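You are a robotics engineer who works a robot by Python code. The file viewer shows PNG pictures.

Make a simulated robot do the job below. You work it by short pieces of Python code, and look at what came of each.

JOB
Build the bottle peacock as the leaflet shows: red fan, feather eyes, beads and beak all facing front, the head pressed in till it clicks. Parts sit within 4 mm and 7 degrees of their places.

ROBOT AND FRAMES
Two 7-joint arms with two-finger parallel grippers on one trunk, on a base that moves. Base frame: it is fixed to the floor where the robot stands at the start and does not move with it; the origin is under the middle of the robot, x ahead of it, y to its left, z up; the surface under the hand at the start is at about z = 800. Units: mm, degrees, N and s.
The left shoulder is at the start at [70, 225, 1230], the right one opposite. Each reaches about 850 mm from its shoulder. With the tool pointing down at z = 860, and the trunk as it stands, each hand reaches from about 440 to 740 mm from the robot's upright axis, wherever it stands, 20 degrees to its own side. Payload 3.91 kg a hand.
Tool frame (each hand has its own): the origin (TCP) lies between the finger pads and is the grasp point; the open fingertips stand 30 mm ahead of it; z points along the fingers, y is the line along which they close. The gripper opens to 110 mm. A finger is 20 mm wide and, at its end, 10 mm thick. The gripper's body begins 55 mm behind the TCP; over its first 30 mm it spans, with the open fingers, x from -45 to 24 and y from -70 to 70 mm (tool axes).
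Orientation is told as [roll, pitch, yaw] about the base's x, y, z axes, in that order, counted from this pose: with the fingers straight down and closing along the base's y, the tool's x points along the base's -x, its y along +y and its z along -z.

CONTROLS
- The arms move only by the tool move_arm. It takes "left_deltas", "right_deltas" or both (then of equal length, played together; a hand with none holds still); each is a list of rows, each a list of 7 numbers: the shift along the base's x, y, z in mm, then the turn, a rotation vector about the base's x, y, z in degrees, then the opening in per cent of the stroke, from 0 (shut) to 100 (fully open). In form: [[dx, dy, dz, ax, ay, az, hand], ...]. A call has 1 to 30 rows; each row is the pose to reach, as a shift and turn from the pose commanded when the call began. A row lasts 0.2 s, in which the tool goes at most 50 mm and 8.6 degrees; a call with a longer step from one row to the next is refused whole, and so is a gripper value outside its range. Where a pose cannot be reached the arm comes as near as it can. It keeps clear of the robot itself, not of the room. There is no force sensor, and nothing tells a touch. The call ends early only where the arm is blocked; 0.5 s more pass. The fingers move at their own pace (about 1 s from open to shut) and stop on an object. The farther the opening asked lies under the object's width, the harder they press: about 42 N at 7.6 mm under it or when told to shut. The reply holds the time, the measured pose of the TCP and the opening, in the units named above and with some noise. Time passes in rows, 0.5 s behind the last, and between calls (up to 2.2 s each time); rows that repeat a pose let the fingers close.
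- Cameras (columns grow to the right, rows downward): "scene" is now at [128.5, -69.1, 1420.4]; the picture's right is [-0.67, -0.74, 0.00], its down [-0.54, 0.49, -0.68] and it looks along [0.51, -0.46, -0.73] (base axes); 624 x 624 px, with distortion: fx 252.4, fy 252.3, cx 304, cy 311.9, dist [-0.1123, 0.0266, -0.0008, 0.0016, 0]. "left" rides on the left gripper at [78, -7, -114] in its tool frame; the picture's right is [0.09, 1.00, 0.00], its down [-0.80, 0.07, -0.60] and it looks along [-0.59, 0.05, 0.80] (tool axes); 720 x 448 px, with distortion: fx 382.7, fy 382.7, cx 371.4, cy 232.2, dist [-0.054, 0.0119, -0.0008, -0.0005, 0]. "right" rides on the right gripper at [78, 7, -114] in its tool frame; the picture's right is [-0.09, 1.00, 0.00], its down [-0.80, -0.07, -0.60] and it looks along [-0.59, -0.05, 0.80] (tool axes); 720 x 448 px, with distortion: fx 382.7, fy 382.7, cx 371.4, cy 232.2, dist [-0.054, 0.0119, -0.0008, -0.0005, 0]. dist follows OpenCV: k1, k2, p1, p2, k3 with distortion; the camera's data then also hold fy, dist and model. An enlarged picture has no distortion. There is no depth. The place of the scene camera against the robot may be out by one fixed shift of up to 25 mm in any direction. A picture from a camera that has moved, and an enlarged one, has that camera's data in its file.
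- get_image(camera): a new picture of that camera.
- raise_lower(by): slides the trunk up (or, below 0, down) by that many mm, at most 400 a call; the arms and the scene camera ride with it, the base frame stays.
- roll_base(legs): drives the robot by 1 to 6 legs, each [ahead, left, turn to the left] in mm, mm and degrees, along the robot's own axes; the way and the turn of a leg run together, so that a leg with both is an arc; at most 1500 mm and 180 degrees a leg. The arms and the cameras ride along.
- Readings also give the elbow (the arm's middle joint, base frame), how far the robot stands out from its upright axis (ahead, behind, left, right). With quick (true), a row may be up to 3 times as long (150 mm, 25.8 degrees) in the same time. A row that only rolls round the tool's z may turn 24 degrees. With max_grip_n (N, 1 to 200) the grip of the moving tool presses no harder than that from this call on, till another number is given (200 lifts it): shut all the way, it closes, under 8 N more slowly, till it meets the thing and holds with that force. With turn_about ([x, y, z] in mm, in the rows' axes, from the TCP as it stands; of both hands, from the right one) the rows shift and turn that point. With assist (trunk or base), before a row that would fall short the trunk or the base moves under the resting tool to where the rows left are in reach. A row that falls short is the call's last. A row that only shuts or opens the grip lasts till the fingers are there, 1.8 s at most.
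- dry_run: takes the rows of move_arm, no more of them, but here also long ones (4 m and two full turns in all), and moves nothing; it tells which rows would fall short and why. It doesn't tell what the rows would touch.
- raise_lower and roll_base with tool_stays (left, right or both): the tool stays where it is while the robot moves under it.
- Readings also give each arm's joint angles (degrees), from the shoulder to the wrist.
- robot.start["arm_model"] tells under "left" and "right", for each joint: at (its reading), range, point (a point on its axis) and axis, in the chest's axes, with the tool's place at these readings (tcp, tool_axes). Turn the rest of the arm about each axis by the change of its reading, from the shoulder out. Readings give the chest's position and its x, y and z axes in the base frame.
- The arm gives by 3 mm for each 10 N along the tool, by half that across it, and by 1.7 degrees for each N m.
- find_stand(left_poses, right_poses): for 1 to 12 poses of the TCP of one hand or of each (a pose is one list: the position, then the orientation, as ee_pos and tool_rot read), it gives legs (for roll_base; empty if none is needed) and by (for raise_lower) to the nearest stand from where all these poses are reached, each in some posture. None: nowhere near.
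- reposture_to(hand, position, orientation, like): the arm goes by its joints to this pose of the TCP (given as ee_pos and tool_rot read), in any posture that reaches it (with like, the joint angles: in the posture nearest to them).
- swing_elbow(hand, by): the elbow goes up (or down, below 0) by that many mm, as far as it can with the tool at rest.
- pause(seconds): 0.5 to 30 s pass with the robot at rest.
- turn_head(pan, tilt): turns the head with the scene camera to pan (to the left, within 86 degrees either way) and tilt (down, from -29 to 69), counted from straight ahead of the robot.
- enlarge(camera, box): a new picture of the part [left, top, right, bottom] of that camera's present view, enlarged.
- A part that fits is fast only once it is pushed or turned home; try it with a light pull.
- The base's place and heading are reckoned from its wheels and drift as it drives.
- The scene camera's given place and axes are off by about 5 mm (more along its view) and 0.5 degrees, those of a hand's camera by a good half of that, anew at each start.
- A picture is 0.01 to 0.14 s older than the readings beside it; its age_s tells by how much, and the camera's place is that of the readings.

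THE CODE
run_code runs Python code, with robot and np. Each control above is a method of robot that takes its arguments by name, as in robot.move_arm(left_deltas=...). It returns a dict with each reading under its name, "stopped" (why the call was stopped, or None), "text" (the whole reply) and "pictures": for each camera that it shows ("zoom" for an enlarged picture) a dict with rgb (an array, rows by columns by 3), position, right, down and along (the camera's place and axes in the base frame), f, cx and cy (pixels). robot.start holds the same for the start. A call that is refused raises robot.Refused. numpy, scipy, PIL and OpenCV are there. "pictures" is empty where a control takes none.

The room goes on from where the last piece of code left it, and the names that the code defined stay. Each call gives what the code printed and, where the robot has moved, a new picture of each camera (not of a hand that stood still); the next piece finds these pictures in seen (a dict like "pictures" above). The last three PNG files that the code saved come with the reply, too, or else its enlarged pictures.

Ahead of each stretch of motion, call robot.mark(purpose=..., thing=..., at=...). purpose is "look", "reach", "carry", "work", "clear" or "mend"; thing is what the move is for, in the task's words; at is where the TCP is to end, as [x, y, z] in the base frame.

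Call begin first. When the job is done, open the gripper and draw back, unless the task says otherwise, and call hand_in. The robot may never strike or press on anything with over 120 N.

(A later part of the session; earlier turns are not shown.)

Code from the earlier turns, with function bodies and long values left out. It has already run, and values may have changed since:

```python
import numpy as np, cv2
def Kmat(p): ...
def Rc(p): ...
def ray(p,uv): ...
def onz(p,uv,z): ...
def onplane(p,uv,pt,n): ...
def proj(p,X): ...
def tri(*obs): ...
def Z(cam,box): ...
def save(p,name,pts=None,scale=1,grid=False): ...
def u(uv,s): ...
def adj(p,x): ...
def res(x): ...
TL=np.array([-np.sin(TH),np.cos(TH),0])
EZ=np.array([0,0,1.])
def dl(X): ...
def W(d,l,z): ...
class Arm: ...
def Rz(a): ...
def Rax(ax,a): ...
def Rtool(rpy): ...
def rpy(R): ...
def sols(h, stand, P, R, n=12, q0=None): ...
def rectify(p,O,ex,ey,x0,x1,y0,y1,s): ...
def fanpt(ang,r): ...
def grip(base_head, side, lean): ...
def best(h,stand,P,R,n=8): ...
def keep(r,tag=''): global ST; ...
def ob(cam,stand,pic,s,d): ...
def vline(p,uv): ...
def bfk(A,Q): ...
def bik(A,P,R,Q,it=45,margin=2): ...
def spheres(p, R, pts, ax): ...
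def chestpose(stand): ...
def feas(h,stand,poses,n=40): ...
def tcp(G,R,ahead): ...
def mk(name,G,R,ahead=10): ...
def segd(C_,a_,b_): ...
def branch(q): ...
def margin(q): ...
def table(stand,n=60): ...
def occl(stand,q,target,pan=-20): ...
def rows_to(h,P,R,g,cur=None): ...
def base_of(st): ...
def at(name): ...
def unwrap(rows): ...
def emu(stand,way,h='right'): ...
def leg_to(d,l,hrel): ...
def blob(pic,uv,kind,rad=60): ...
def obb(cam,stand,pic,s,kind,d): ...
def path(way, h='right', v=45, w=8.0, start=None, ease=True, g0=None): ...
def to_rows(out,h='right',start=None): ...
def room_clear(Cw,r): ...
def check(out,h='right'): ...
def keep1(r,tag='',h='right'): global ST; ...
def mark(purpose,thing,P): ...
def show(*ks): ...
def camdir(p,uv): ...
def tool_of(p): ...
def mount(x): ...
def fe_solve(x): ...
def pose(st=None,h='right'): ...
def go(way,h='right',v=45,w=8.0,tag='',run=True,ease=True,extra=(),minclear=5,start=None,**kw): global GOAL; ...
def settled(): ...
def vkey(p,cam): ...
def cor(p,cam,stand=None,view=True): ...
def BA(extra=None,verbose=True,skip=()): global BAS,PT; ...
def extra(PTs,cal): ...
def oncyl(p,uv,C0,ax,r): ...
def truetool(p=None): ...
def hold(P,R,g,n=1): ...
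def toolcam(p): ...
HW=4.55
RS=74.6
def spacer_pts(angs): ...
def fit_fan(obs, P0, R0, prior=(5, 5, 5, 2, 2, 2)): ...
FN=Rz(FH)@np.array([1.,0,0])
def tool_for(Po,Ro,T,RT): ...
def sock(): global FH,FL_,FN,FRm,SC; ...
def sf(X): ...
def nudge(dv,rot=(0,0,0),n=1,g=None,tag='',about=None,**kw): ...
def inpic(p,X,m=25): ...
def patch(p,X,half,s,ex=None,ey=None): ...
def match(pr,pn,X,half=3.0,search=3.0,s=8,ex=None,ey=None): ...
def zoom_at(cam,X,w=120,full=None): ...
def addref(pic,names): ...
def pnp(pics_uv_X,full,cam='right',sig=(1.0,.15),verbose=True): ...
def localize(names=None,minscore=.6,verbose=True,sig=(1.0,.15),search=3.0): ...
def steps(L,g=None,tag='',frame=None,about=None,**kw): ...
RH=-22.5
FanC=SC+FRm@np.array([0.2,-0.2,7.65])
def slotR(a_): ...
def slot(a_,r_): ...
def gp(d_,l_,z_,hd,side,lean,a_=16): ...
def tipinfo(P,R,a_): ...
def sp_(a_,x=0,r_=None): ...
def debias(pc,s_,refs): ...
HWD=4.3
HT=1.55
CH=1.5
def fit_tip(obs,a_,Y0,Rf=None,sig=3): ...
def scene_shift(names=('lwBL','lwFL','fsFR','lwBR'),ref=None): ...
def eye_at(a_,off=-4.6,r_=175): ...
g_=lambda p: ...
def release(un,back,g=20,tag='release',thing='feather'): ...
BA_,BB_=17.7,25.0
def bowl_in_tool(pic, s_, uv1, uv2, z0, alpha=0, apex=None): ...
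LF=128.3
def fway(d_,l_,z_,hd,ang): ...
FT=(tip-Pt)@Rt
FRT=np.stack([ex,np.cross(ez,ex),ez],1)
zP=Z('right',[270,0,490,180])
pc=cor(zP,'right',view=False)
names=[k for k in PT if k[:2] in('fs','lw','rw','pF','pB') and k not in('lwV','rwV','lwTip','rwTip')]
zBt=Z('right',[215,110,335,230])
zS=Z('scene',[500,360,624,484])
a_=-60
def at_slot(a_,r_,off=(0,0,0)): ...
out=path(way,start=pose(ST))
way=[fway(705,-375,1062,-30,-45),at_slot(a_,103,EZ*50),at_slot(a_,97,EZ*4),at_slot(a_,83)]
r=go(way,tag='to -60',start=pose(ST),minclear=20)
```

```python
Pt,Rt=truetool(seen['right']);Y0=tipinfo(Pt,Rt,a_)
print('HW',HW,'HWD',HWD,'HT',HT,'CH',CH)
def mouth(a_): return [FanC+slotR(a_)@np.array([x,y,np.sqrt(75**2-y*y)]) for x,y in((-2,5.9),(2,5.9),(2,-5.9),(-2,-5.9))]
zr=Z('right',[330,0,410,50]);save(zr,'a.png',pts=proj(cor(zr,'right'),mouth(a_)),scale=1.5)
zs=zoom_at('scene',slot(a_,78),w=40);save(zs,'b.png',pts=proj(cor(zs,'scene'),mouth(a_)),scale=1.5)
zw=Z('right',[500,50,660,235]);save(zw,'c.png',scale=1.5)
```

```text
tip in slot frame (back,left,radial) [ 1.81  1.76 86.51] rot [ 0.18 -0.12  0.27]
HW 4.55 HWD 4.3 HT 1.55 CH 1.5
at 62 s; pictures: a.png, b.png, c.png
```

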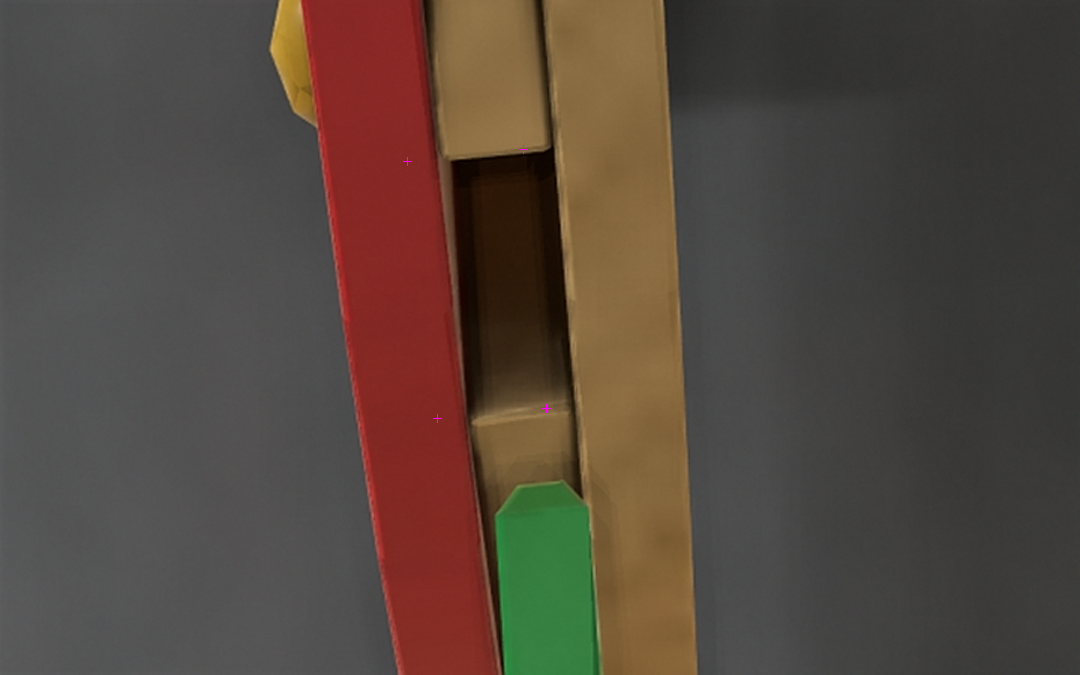

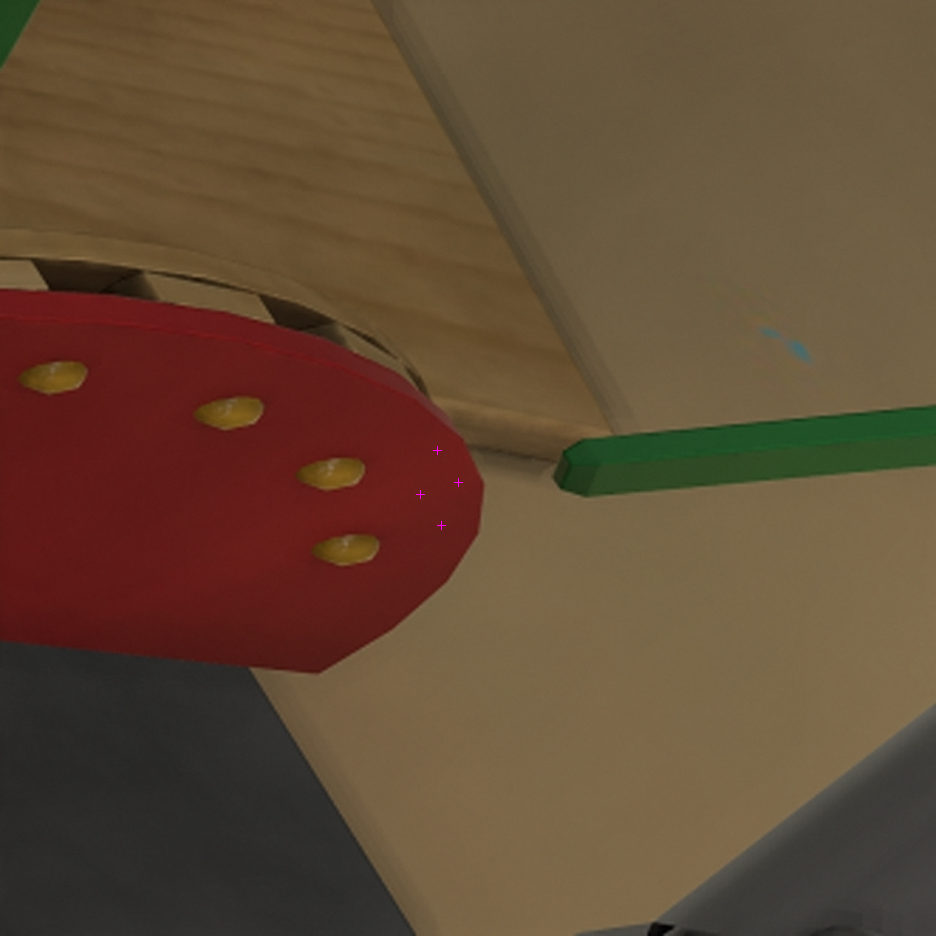

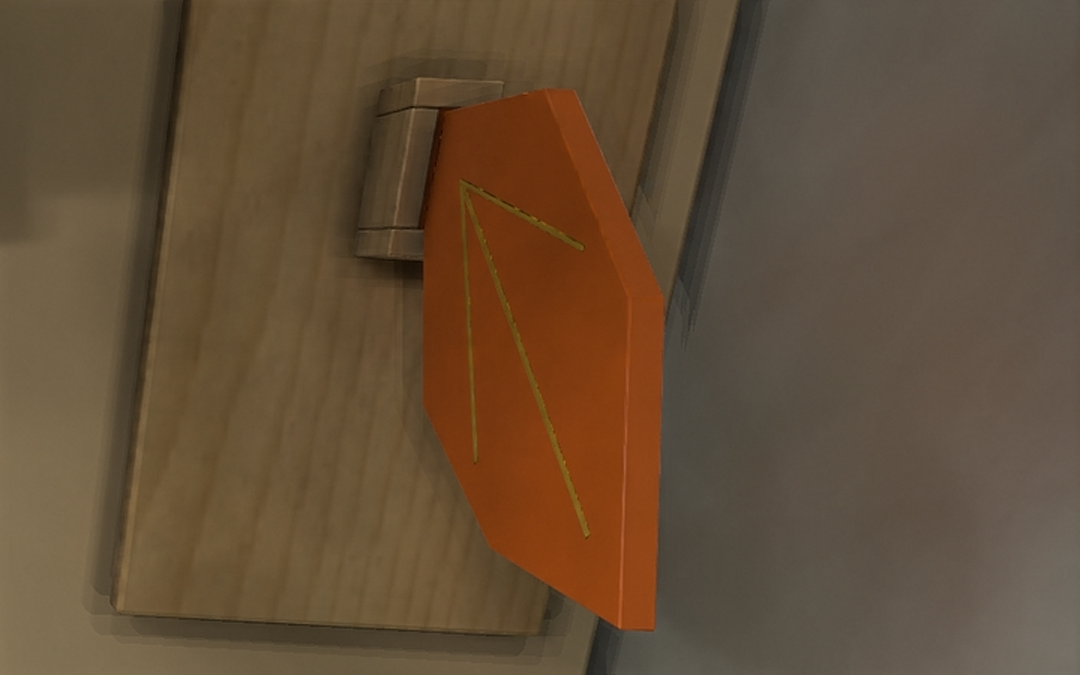

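```python
pr=debias(cor(zr,'right'),1.5,[((447,159),sp_(a_+HW,-2)),((552,149),sp_(a_+HW,2)),((574,411),sp_(a_-HW,2)),((471,422),sp_(a_-HW,-2))])
ps=debias(cor(zs,'scene'),1.5,[((35,261),sp_(HW,2)),((145,272),sp_(-HW,2)),((262,296),sp_(-20+HW,2)),((332,322),sp_(-20-HW,2))])
obs=[(pr,1.5,(497,515),(-HT,HWD,CH)),(pr,1.5,(586,506),(HT,HWD,CH)),(ps,1.5,(583,439),(HT,HWD,CH)),(ps,1.5,(587,497),(-HT,-HWD,CH))]
Y=fit_tip(obs,a_,Y0)
Yh=fit_tip(obs[:2],a_,Y0)
print(RS)
```

```text
bias px [22.4   7.18] scatter [[4.8, -1.6], [-2.3, -0.6], [-3.0, 0.9], [0.6, 1.3]]
  bias px [5.41 0.2 ] scatter [[0.8, -0.2], [0.1, -0.1], [1.7, 0.5], [-2.6, -0.1]]
  tip (back,left,radial) [ 0.71 -0.16 85.82] sd [0.07 0.17 0.13] res [0.2 0.5 0.9 0.4]
  tip (back,left,radial) [ 0.71  0.91 86.76] sd [0.09 2.14 1.87] res [0.3 0.4]
74.6
at 62 s; pictures: none, as the robot has not moved
```

```python
Rs=slotR(a_);d_=np.array([-0.7,0.1,-13.0])
mark('work','green feather',pose(ST)[0]+Rs@np.array([-.7,.1,-41]))
r=steps([d_*np.array([1,1,.55]),d_],frame=Rs,tag='mouth -60')
zr=Z('right',[330,0,410,80]);save(zr,'a.png',scale=1.5)
zs=zoom_at('scene',slot(a_,78),w=40);save(zs,'b.png',scale=1.5)
```

```text
mouth -60 stopped: None t 63.2 dl [ 699.53 -495.41  943.7 ] [0.3, 19.9, -104.9] gap 2.2 q [19.0, 112.3, -94.3, 58.8, -13.3, 69.7, -161.2] elbow [ 496. -337. 1322.] chest z 1232.8
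   asked [ -0.7   0.1 -13. ] [0. 0. 0.] read [ -1.4    0.84 -13.66] [0. 0. 0.] dq [ 0.1  1.2  0.8  4.1 -0.2 -2.8  0.4]
at 63 s; pictures: scene, right, a.png, b.png
```

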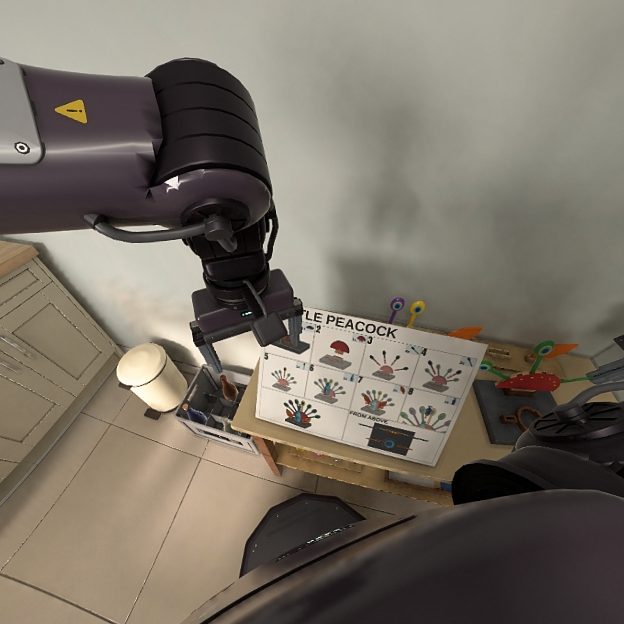

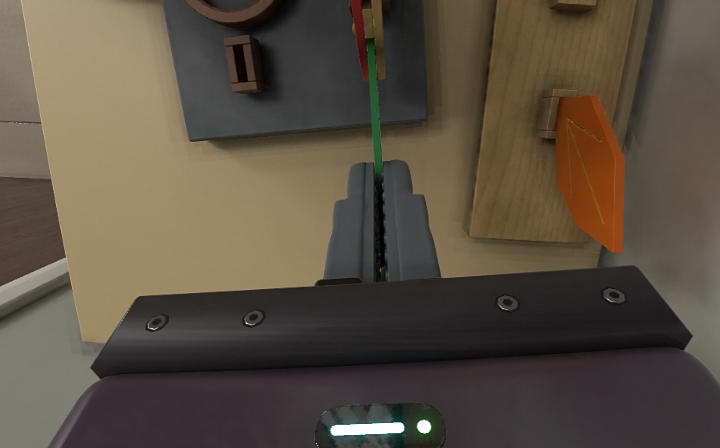

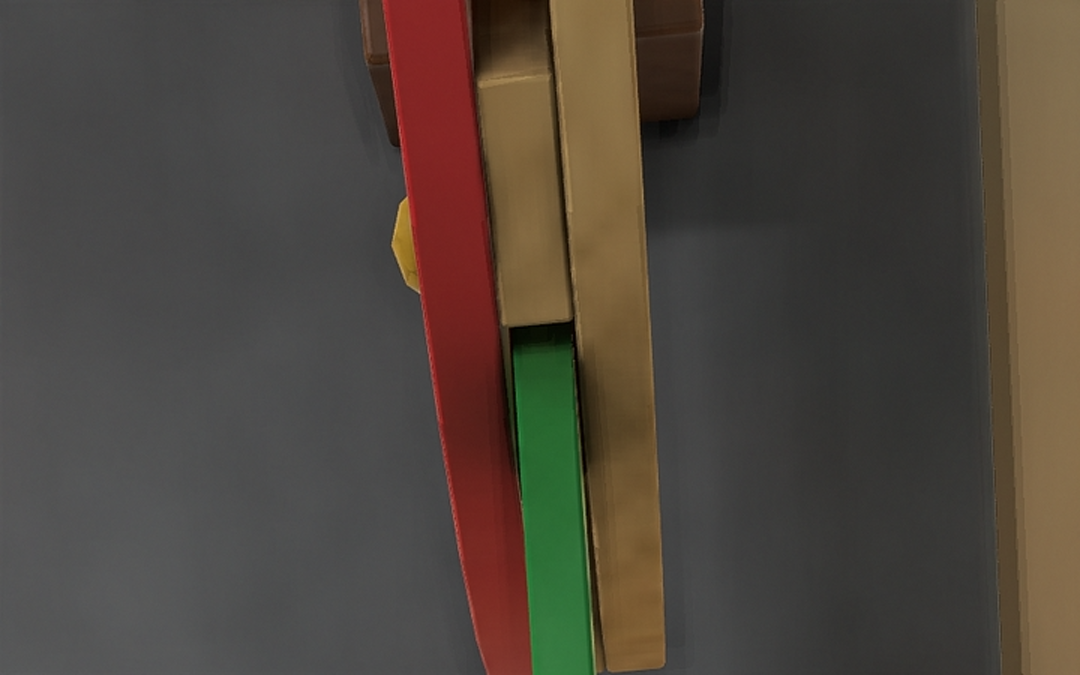

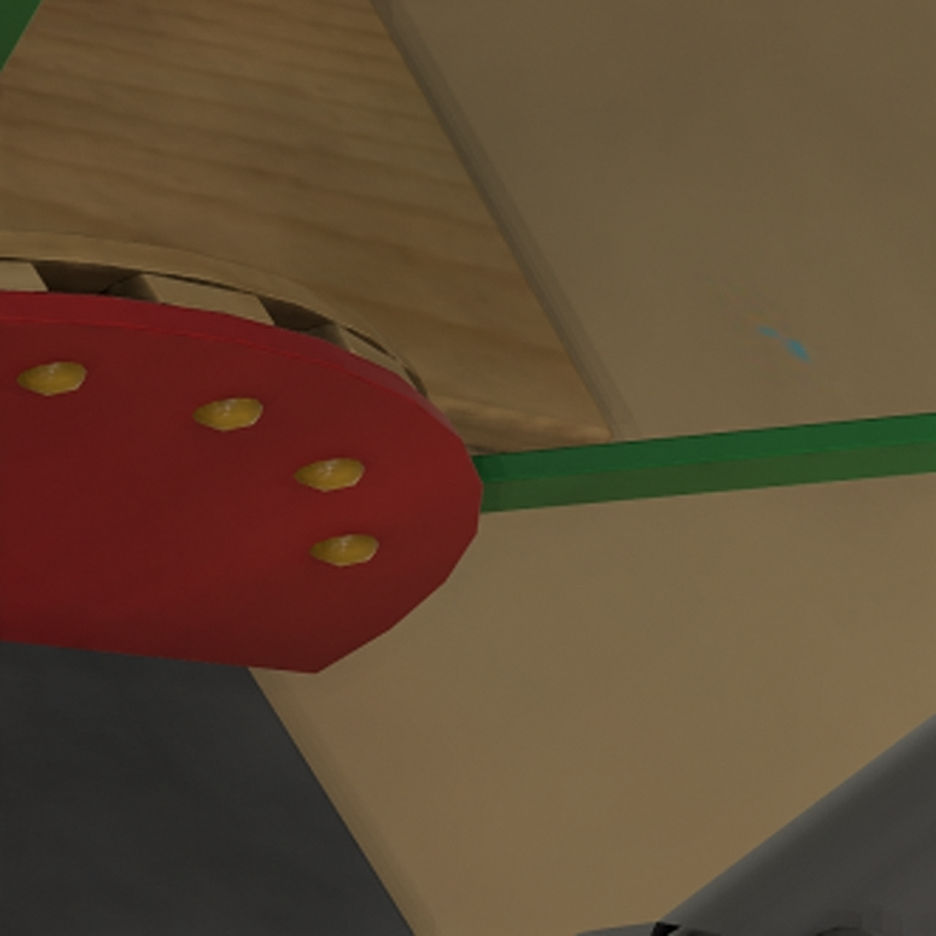

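```python
r=steps([(0,0,-10),(0,0,-20),(0,0,-27),(0,0,-30.3)],frame=Rs,tag='push -60')
Pt,Rt=truetool();tipinfo(Pt,Rt,a_)
zs=zoom_at('scene',slot(a_,110),w=90);save(zs,'b.png',scale=1.5)
zr=Z('right',[300,20,460,180]);save(zr,'a.png',scale=1.5)
z_=eye_at(-60);scene_shift()
```

```text
push -60 stopped: None t 64.3 dl [ 695.19 -472.64  930.2 ] [0.5, 19.8, -105.0] gap 2.2 q [15.1, 114.9, -93.8, 66.7, -3.1, 64.6, -152.3] elbow [ 497. -331. 1337.] chest z 1231.3
   asked [  0.   -0.  -30.3] [0. 0. 0.] read [ -1.3   -0.12 -26.79] [-0.1  -0.24  0.08] dq [-3.9  2.6  0.5  7.9 10.2 -5.1  8.9]
tip in slot frame (back,left,radial) [-1.95  2.33 45.08] rot [ 0.02 -0.51  0.26]
eye -60 left -10.0 radial 182.2
plate shift [('lwBL', [-0.42, -0.16], 0.9), ('lwFL', [-0.42, -0.19], 0.95), ('fsFR', [-0.47, -0.27], 0.89), ('lwBR', [-0.41, -0.21], 0.94)]
at 64 s; pictures: scene, right, b.png, a.png
```

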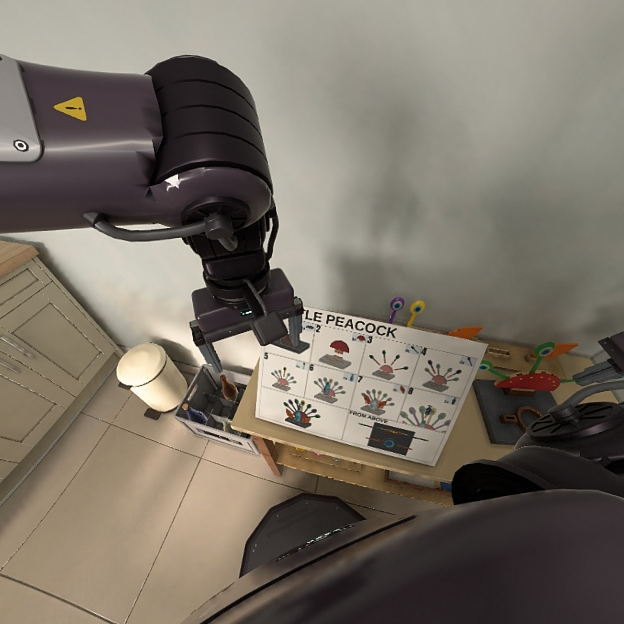

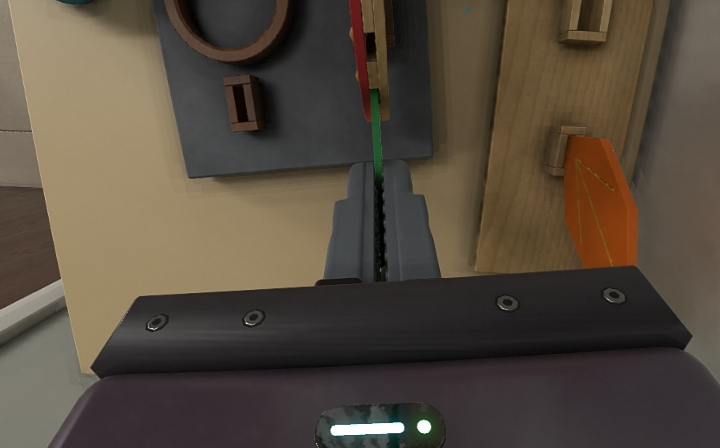

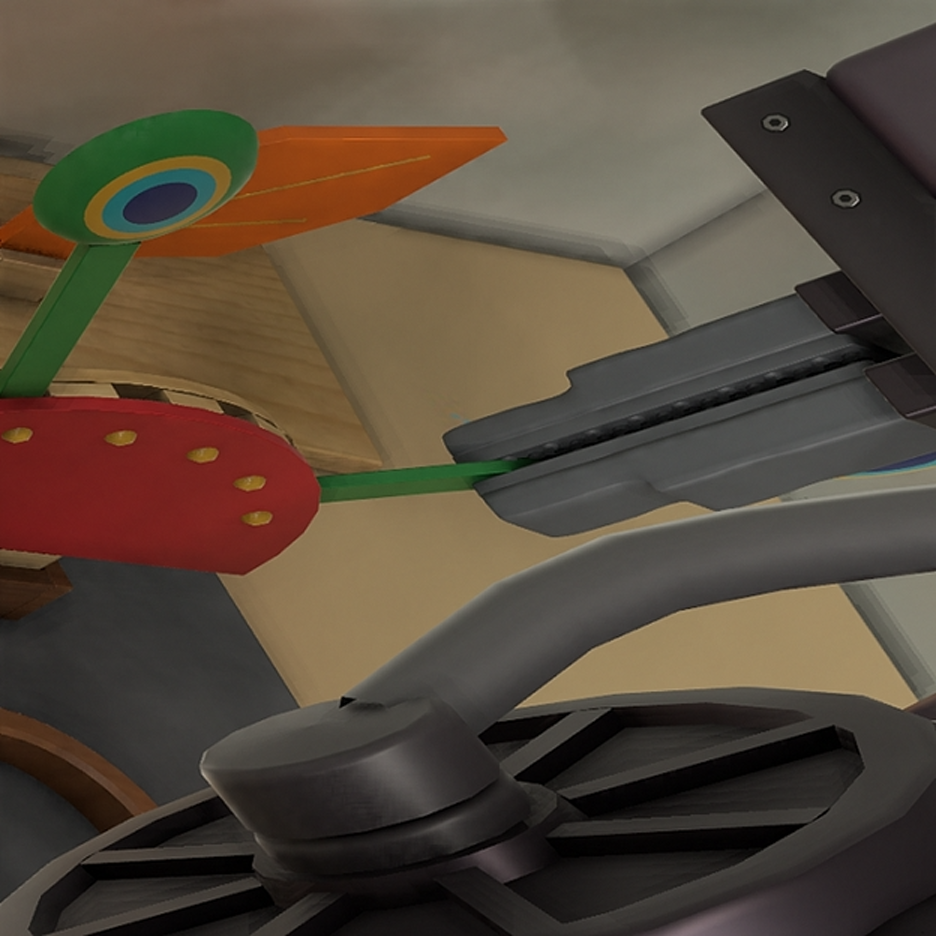

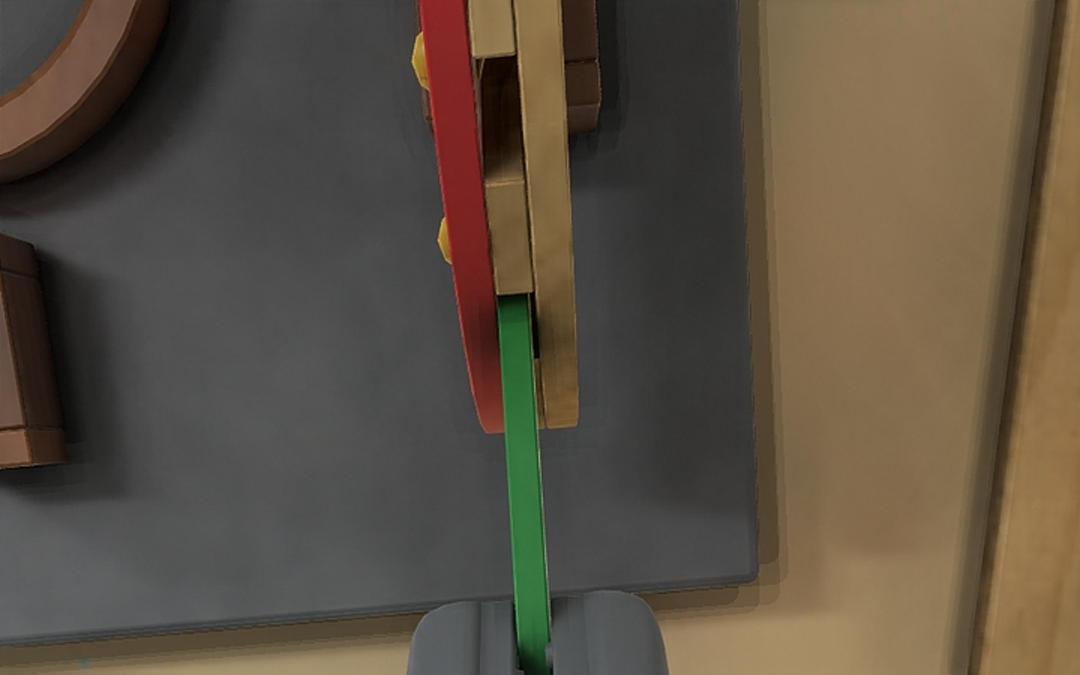

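```python
r=release(Rs[:,2]*3.5,55,g=20,thing='green feather')
z_=eye_at(-60);save(z_,'a.png');
zs=Z('scene',[470,290,624,444]);save(zs,'b.png',scale=1.5)
```

```text
release stopped: None t 66.0 dl [ 696.01 -490.81  983.3 ] [0.0, 19.8, -104.9] gap 22.2 q [13.5, 118.7, -93.2, 63.7, -2.3, 71.8, -152.0] elbow [ 494. -328. 1354.] chest z 1230.2
   asked [ -6.07 -20.8   53.5 ] [0. 0. 0.] read [ -6.2 -17.1  53.1] [0.12 0.45 0.27] dq [-1.6  3.8  0.6 -3.   0.8  7.2  0.3]
no eye
at 66 s; pictures: scene, right, a.png, b.png
```

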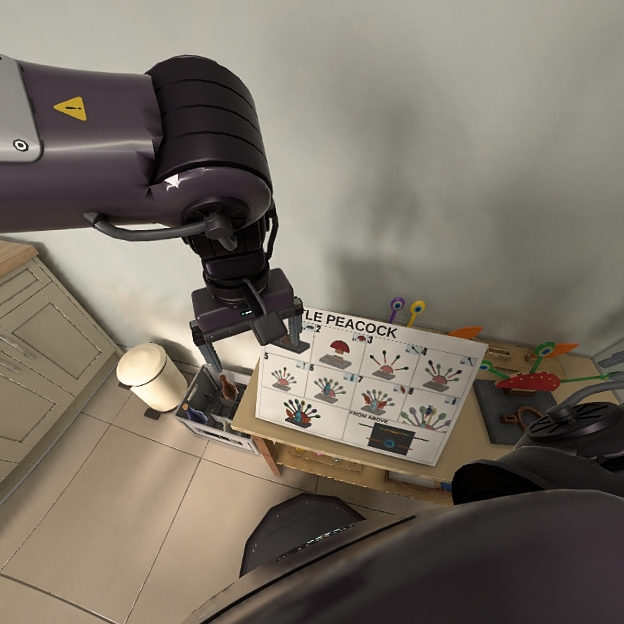

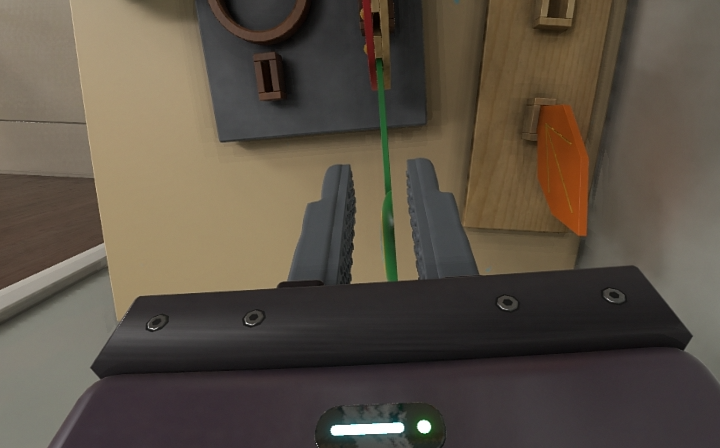

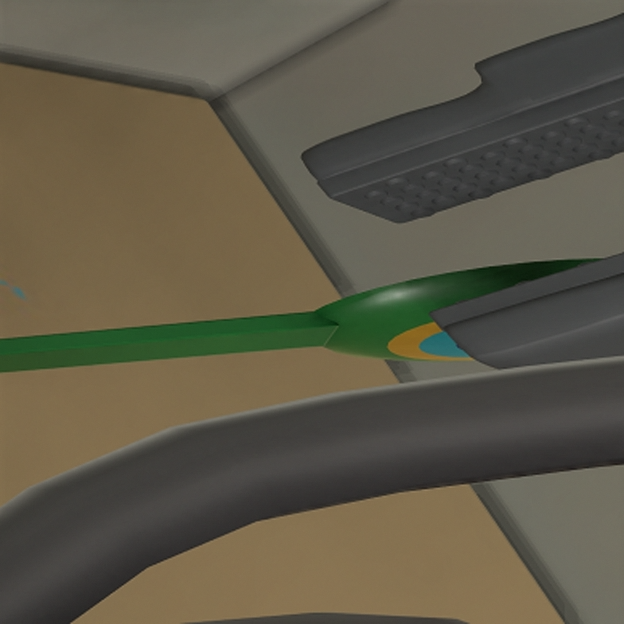

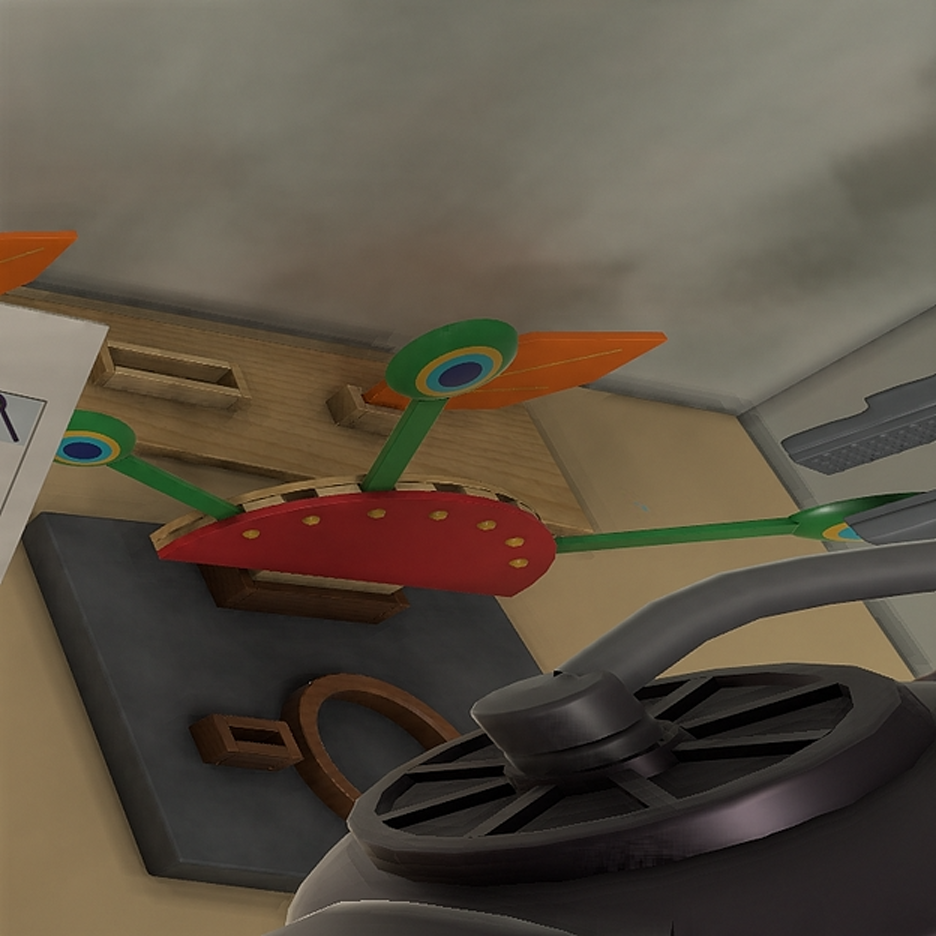

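```python
Rg=Rax(TL,-1.5)@grip(RH,1,0);Gg=W(712.9,-14.9,937.3);Pg=tcp(Gg,Rg,16)
P0,R0=pose(ST)
way=[(P0-R0[:,2]*35,R0,20),(W(750,-400,1075),grip(RH+4,1,-10),20),(W(760,-280,1085),grip(RH,1,-3),20),(W(735,-90,1050),Rg,20),(tcp(Gg,Rg,80),Rg,20),(tcp(Gg,Rg,45),Rg,20),(Pg,Rg,20)]
mark('reach','green feather',Pg)
r=go(way,tag='to G2f',start=(P0,R0),minclear=10)
if r:
    zg=Z('right',[290,60,470,290]);save(zg,'a.png',scale=1.5)
```

```text
15 rows ({'back': (64, 6), 'side': (55, 0), 'leaf': (29, 14), 'table': (119, 14)}, array([-28., 141.,  -5., 118., -33.,  20., -92.]), 0.0)
to G2f stopped: None t 69.5 dl [710.58 -12.53 949.9 ] [1.5, -0.2, -112.5] gap 22.2 q [-28.0, 130.1, 2.4, 117.2, -46.8, 16.1, -96.9] elbow [ 576. -205. 1394.] chest z 1231.3
   miss [-1.9   2.37 -3.39] [-0.2 -0.  -0. ]
at 69 s; pictures: scene, right, a.png
```

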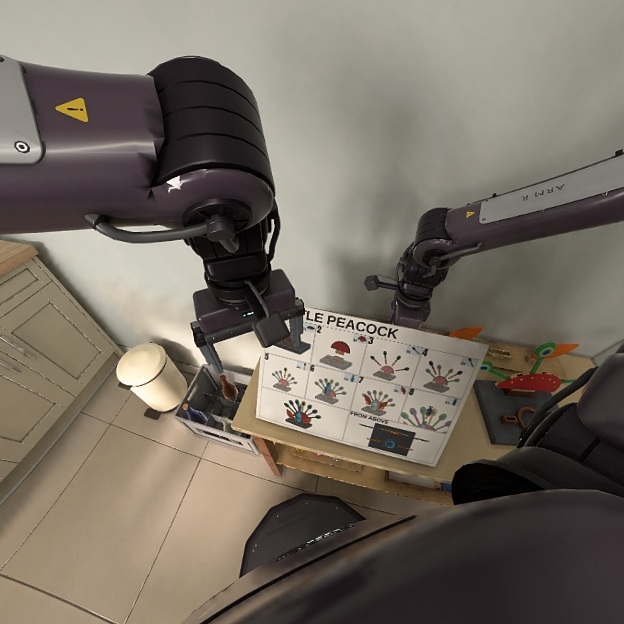

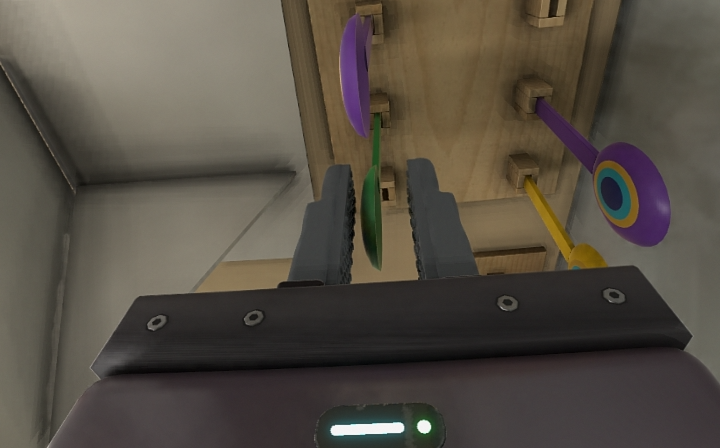

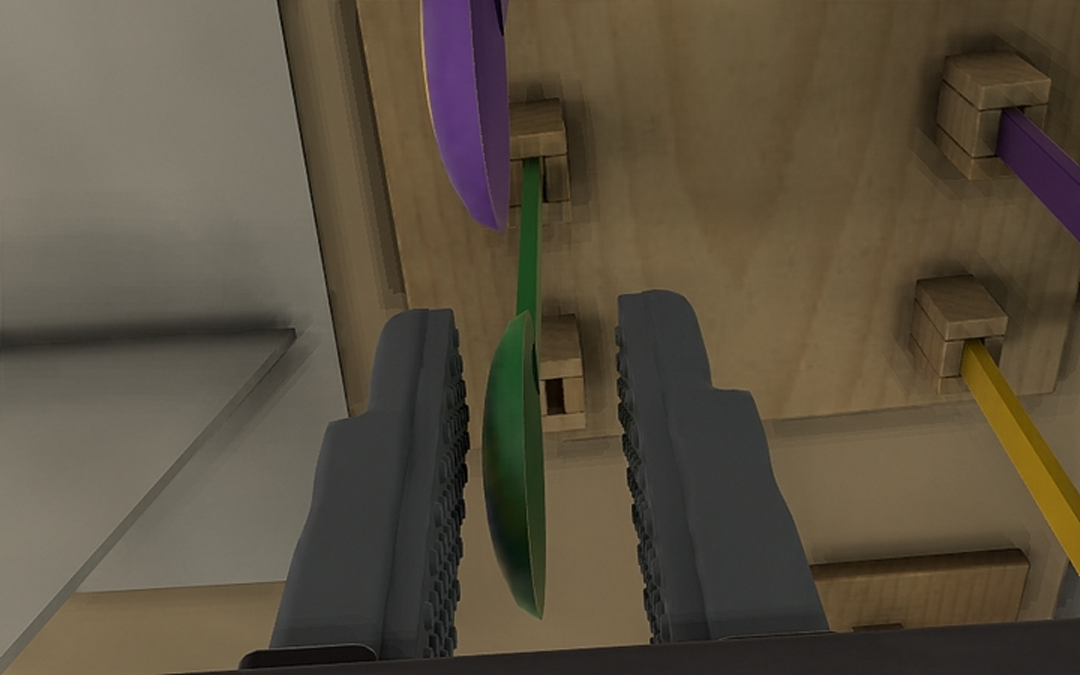

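```python
Pt,Rt=truetool(seen['right']);print(dl(Pt),'pred',(W(710.8,-14.9,937.3)-Pt)@Rt,BA_,BB_)
c_,ys=bowl_in_tool(zg,1.5,(528,311),(543,618),z0=((W(710.8,-14.9,937.3)-Pt)@Rt)[2],apex=(483,440))
pc=cor(zg,'right',view=False)
for k,v in (('G2f BL',(566,133)),('G2f BR',(571,221)),('empty BL',(582,357)),('empty BR',(585,427)),('Y FL',(938,321)),('Y BL',(1007,316)),('Y FR',(942,393)),('Pb FL',(975,85)),('Pb BL',(1052,79))): print(k,dl(onz(pc,u(v,1.5),833)).round(1))
```

```text
[711.22 -10.93 949.96] pred [-3.92 -0.74 12.66] 17.7 25.0
bowl centre x,z [-4.52 10.87] free [-2.56  7.89] y of back rim / apex [-0.73 -1.61 -8.19]
G2f BL [721.4  -6.3 833. ]
G2f BR [721.3 -25.5 833. ]
empty BL [721.9 -59.4 833. ]
empty BR [721.6 -79.  833. ]
Y FL [805.2 -58.3 833. ]
Y BL [821.2 -58.6 833. ]
Y FR [808.8 -78.2 833. ]
Pb FL [805.5  -4.6 833. ]
Pb BL [821.1  -4.9 833. ]
at 69 s; pictures: none, as the robot has not moved
```

```python
D=Rt@np.array([-4.0,-2.8,-2.0]);mark('reach','green feather',pose(ST)[0]+D)
r=steps([(*D,0,0,0,16),(*D,0,0,0,0)],frame=np.eye(3),tag='grip G2f',max_grip_n=35)
zg=Z('right',[290,60,470,290]);save(zg,'a.png',scale=1.5)
```

```text
grip G2f stopped: None t 71.2 dl [709.83 -16.19 952.3 ] [1.6, 0.0, -112.4] gap 6.0 q [-26.2, 129.4, 0.9, 118.0, -47.0, 15.9, -97.6] elbow [ 575. -213. 1394.] chest z 1231.3
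   asked [-4.16 -2.59  1.94] [0. 0. 0.] read [-2.1 -3.1  2.4] [ 0.15 -0.17  0.1 ] dq [ 1.8 -0.7 -1.5  0.8 -0.2 -0.2 -0.7]
at 71 s; pictures: scene, right, a.png
```

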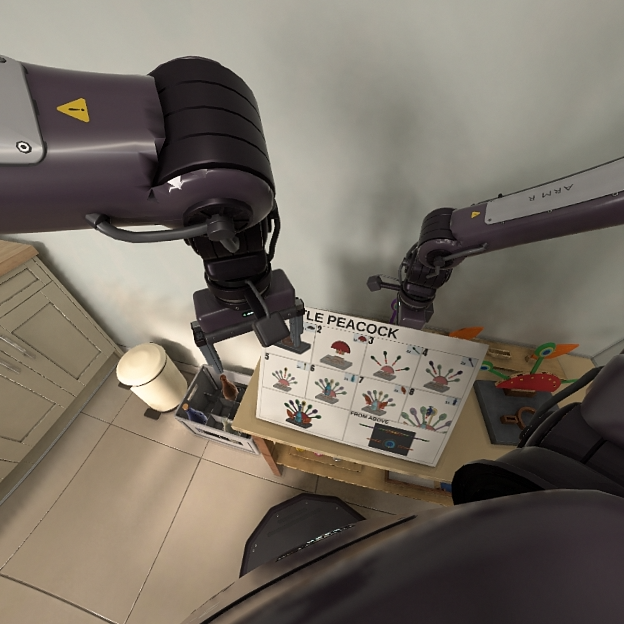

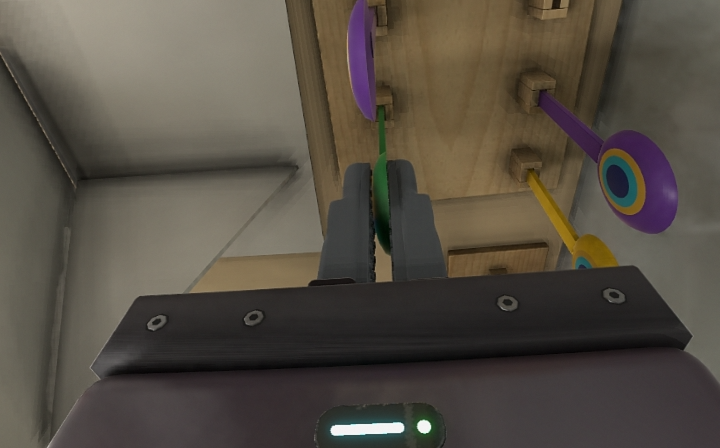

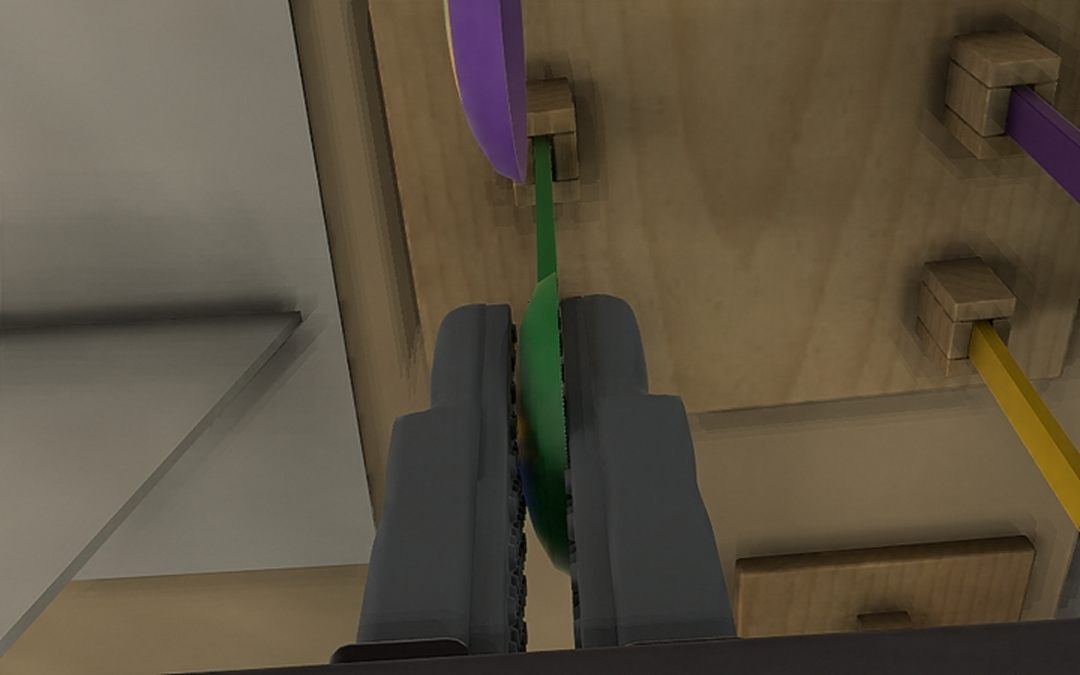

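```python
Pt,Rt=truetool(seen['right']);P0,R0=pose(ST)
def set_feather(tip,Pt,Rt,y):
    global FT,FRT
    FT=(tip-Pt)@Rt;print('FT raw',FT);FT[1]=y
    ez=Rt.T@EZ;ez[1]=0;ez/=np.linalg.norm(ez);ex=np.array([0,1.,0]);FRT=np.stack([ex,np.cross(ez,ex),ez],1);return ez
ez=set_feather(W(714.5,-15.3,809),Pt,Rt,1.3);up=R0@ez
a_=-20
way=[(P0+up*18,R0,0),(P0+up*42,R0,0),fway(745,-70,915,RH,0),fway(760,-260,960,RH+3,-8),at_slot(a_,112,FN*30),at_slot(a_,98),at_slot(a_,83)]
mark('carry','green feather',way[-1][0])
r=go(way,tag='to -20',start=(P0,R0),minclear=10)
if r:
    Pt,Rt=truetool();Y0=tipinfo(Pt,Rt,a_)
    zr=zoom_at('right',slot(a_,80),w=80);save(zr,'a.png',pts=proj(cor(zr,'right'),[sp_(a_+s1*HW,s2) for s1 in(1,-1) for s2 in(2,-2)]),scale=1.5)
    zs=zoom_at('scene',slot(a_,80),w=40);save(zs,'b.png',pts=proj(cor(zs,'scene'),[sp_(a_+s1*HW,s2) for s1 in(1,-1) for s2 in(2,-2)]),scale=1.5)
```

```text
FT raw [  0.39   0.99 143.81]
14 rows ({'back': (63, 7), 'side': (108, 12), 'leaf': (29, 0), 'table': (142, 0)}, array([  15.,  131.,  -79.,   75.,  -35.,   72., -171.]), 0.0)
to -20 stopped: None t 74.5 dl [ 693.23 -440.98 1064.8 ] [-0.1, 20.0, -105.2] gap 5.9 q [12.3, 133.3, -82.4, 77.2, -18.7, 72.7, -158.9] elbow [ 460. -297. 1418.] chest z 1232.0
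   miss [ 2.11 -0.76 -1.2 ] [-0.1   0.08 -0.26]
tip in slot frame (back,left,radial) [ 3.47 -0.07 82.57] rot [-0.08  0.01 -0.25]
at 74 s; pictures: scene, right, a.png, b.png
```

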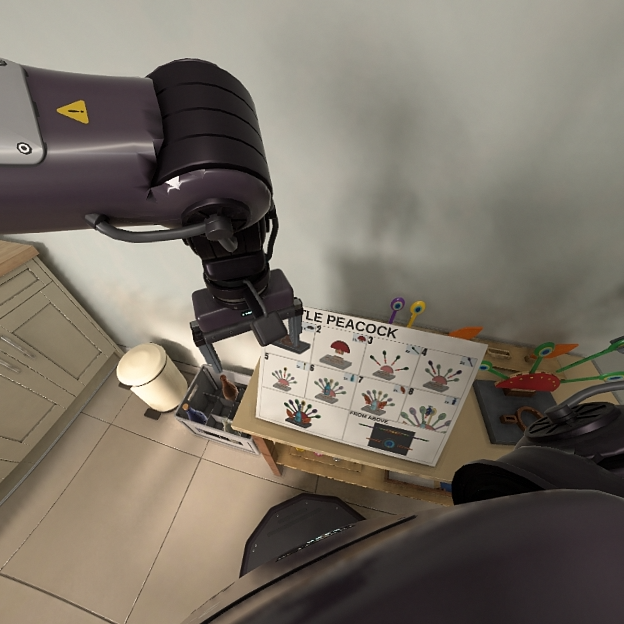

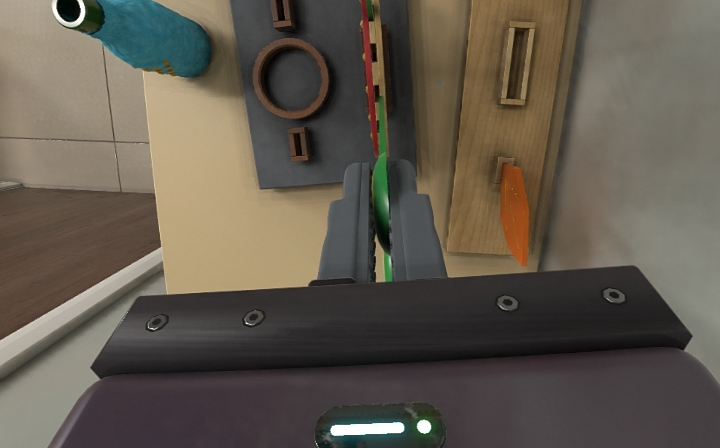

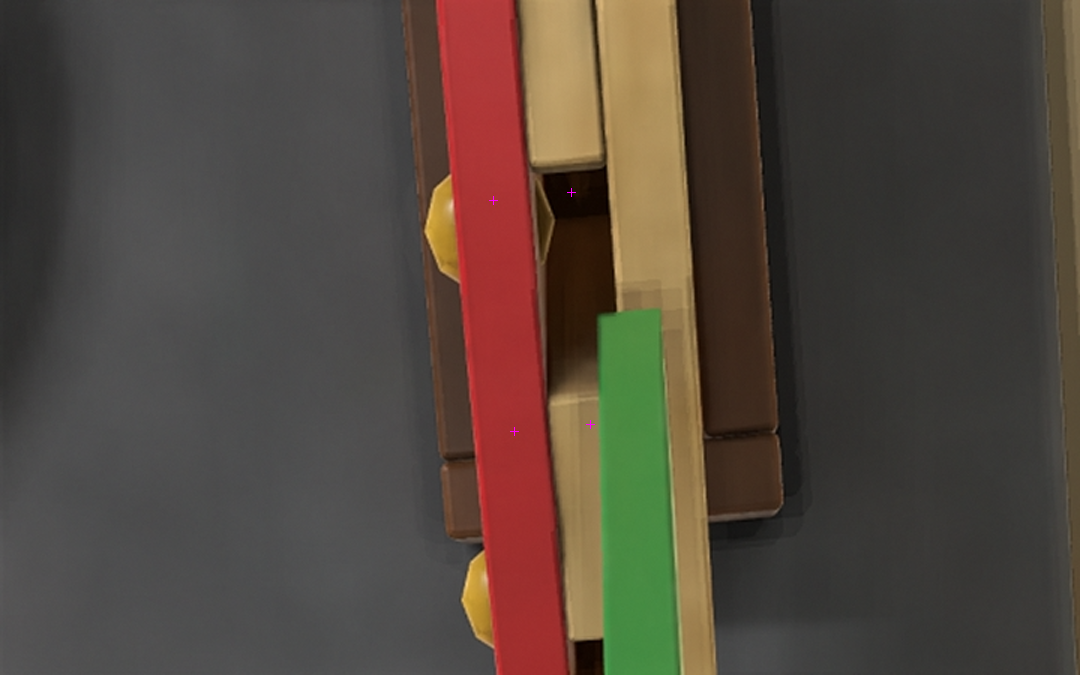

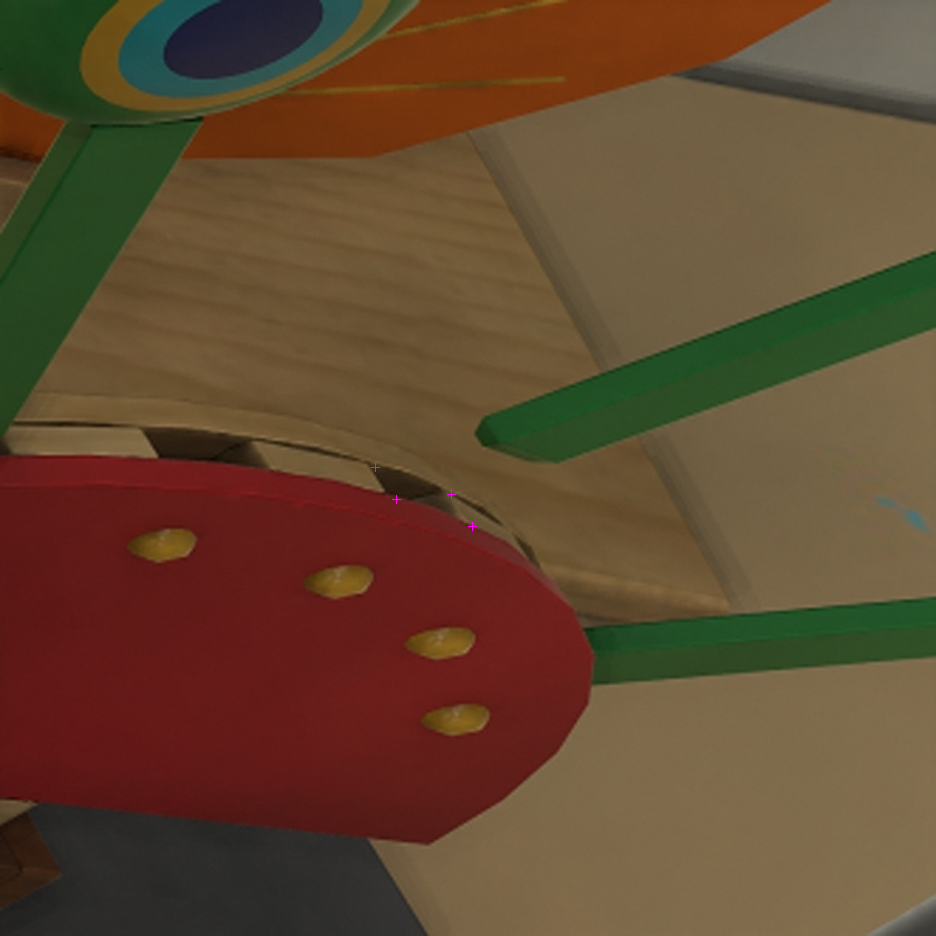

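```python
pr=debias(cor(zr,'right'),1.5,[((532,170),sp_(a_+HW,-2)),((606,165),sp_(a_+HW,2)),((549,401),sp_(a_-HW,-2))])
ps=debias(cor(zs,'scene'),1.5,[((143,429),sp_(HW,2)),((251,441),sp_(-HW,2)),((371,465),sp_(-20+HW,2)),((442,492),sp_(-20-HW,2))])
obs=[(pr,1.5,(598,315),(-HT,HWD,CH)),(pr,1.5,(660,309),(HT,HWD,CH)),(ps,1.5,(488,416),(HT,HWD,CH)),(ps,1.5,(556,462),(-HT,-HWD,CH))]
Y=fit_tip(obs,a_,Y0)
rTop=seen['right']
zBot=Z('right',[45,0,225,112]);save(zBot,'a.png',scale=1.5)
zRing=Z('right',[200,0,420,190]);save(zRing,'b.png',scale=2)
zW=Z('right',[440,140,600,280]);save(zW,'c.png',scale=1.5)
```

```text
bias px [ 24.28 -19.29] scatter [[1.7, -0.5], [-0.8, 1.0], [-1.0, -0.5]]
  bias px [-4.79 -1.66] scatter [[0.3, -0.9], [-1.6, -0.2], [2.3, 0.5], [-1.1, 0.6]]
  tip (back,left,radial) [ 2.68 -2.73 83.45] sd [0.07 0.1  0.21] res [0.5 0.3 1.1 1.4]
at 74 s; pictures: a.png, b.png, c.png
```

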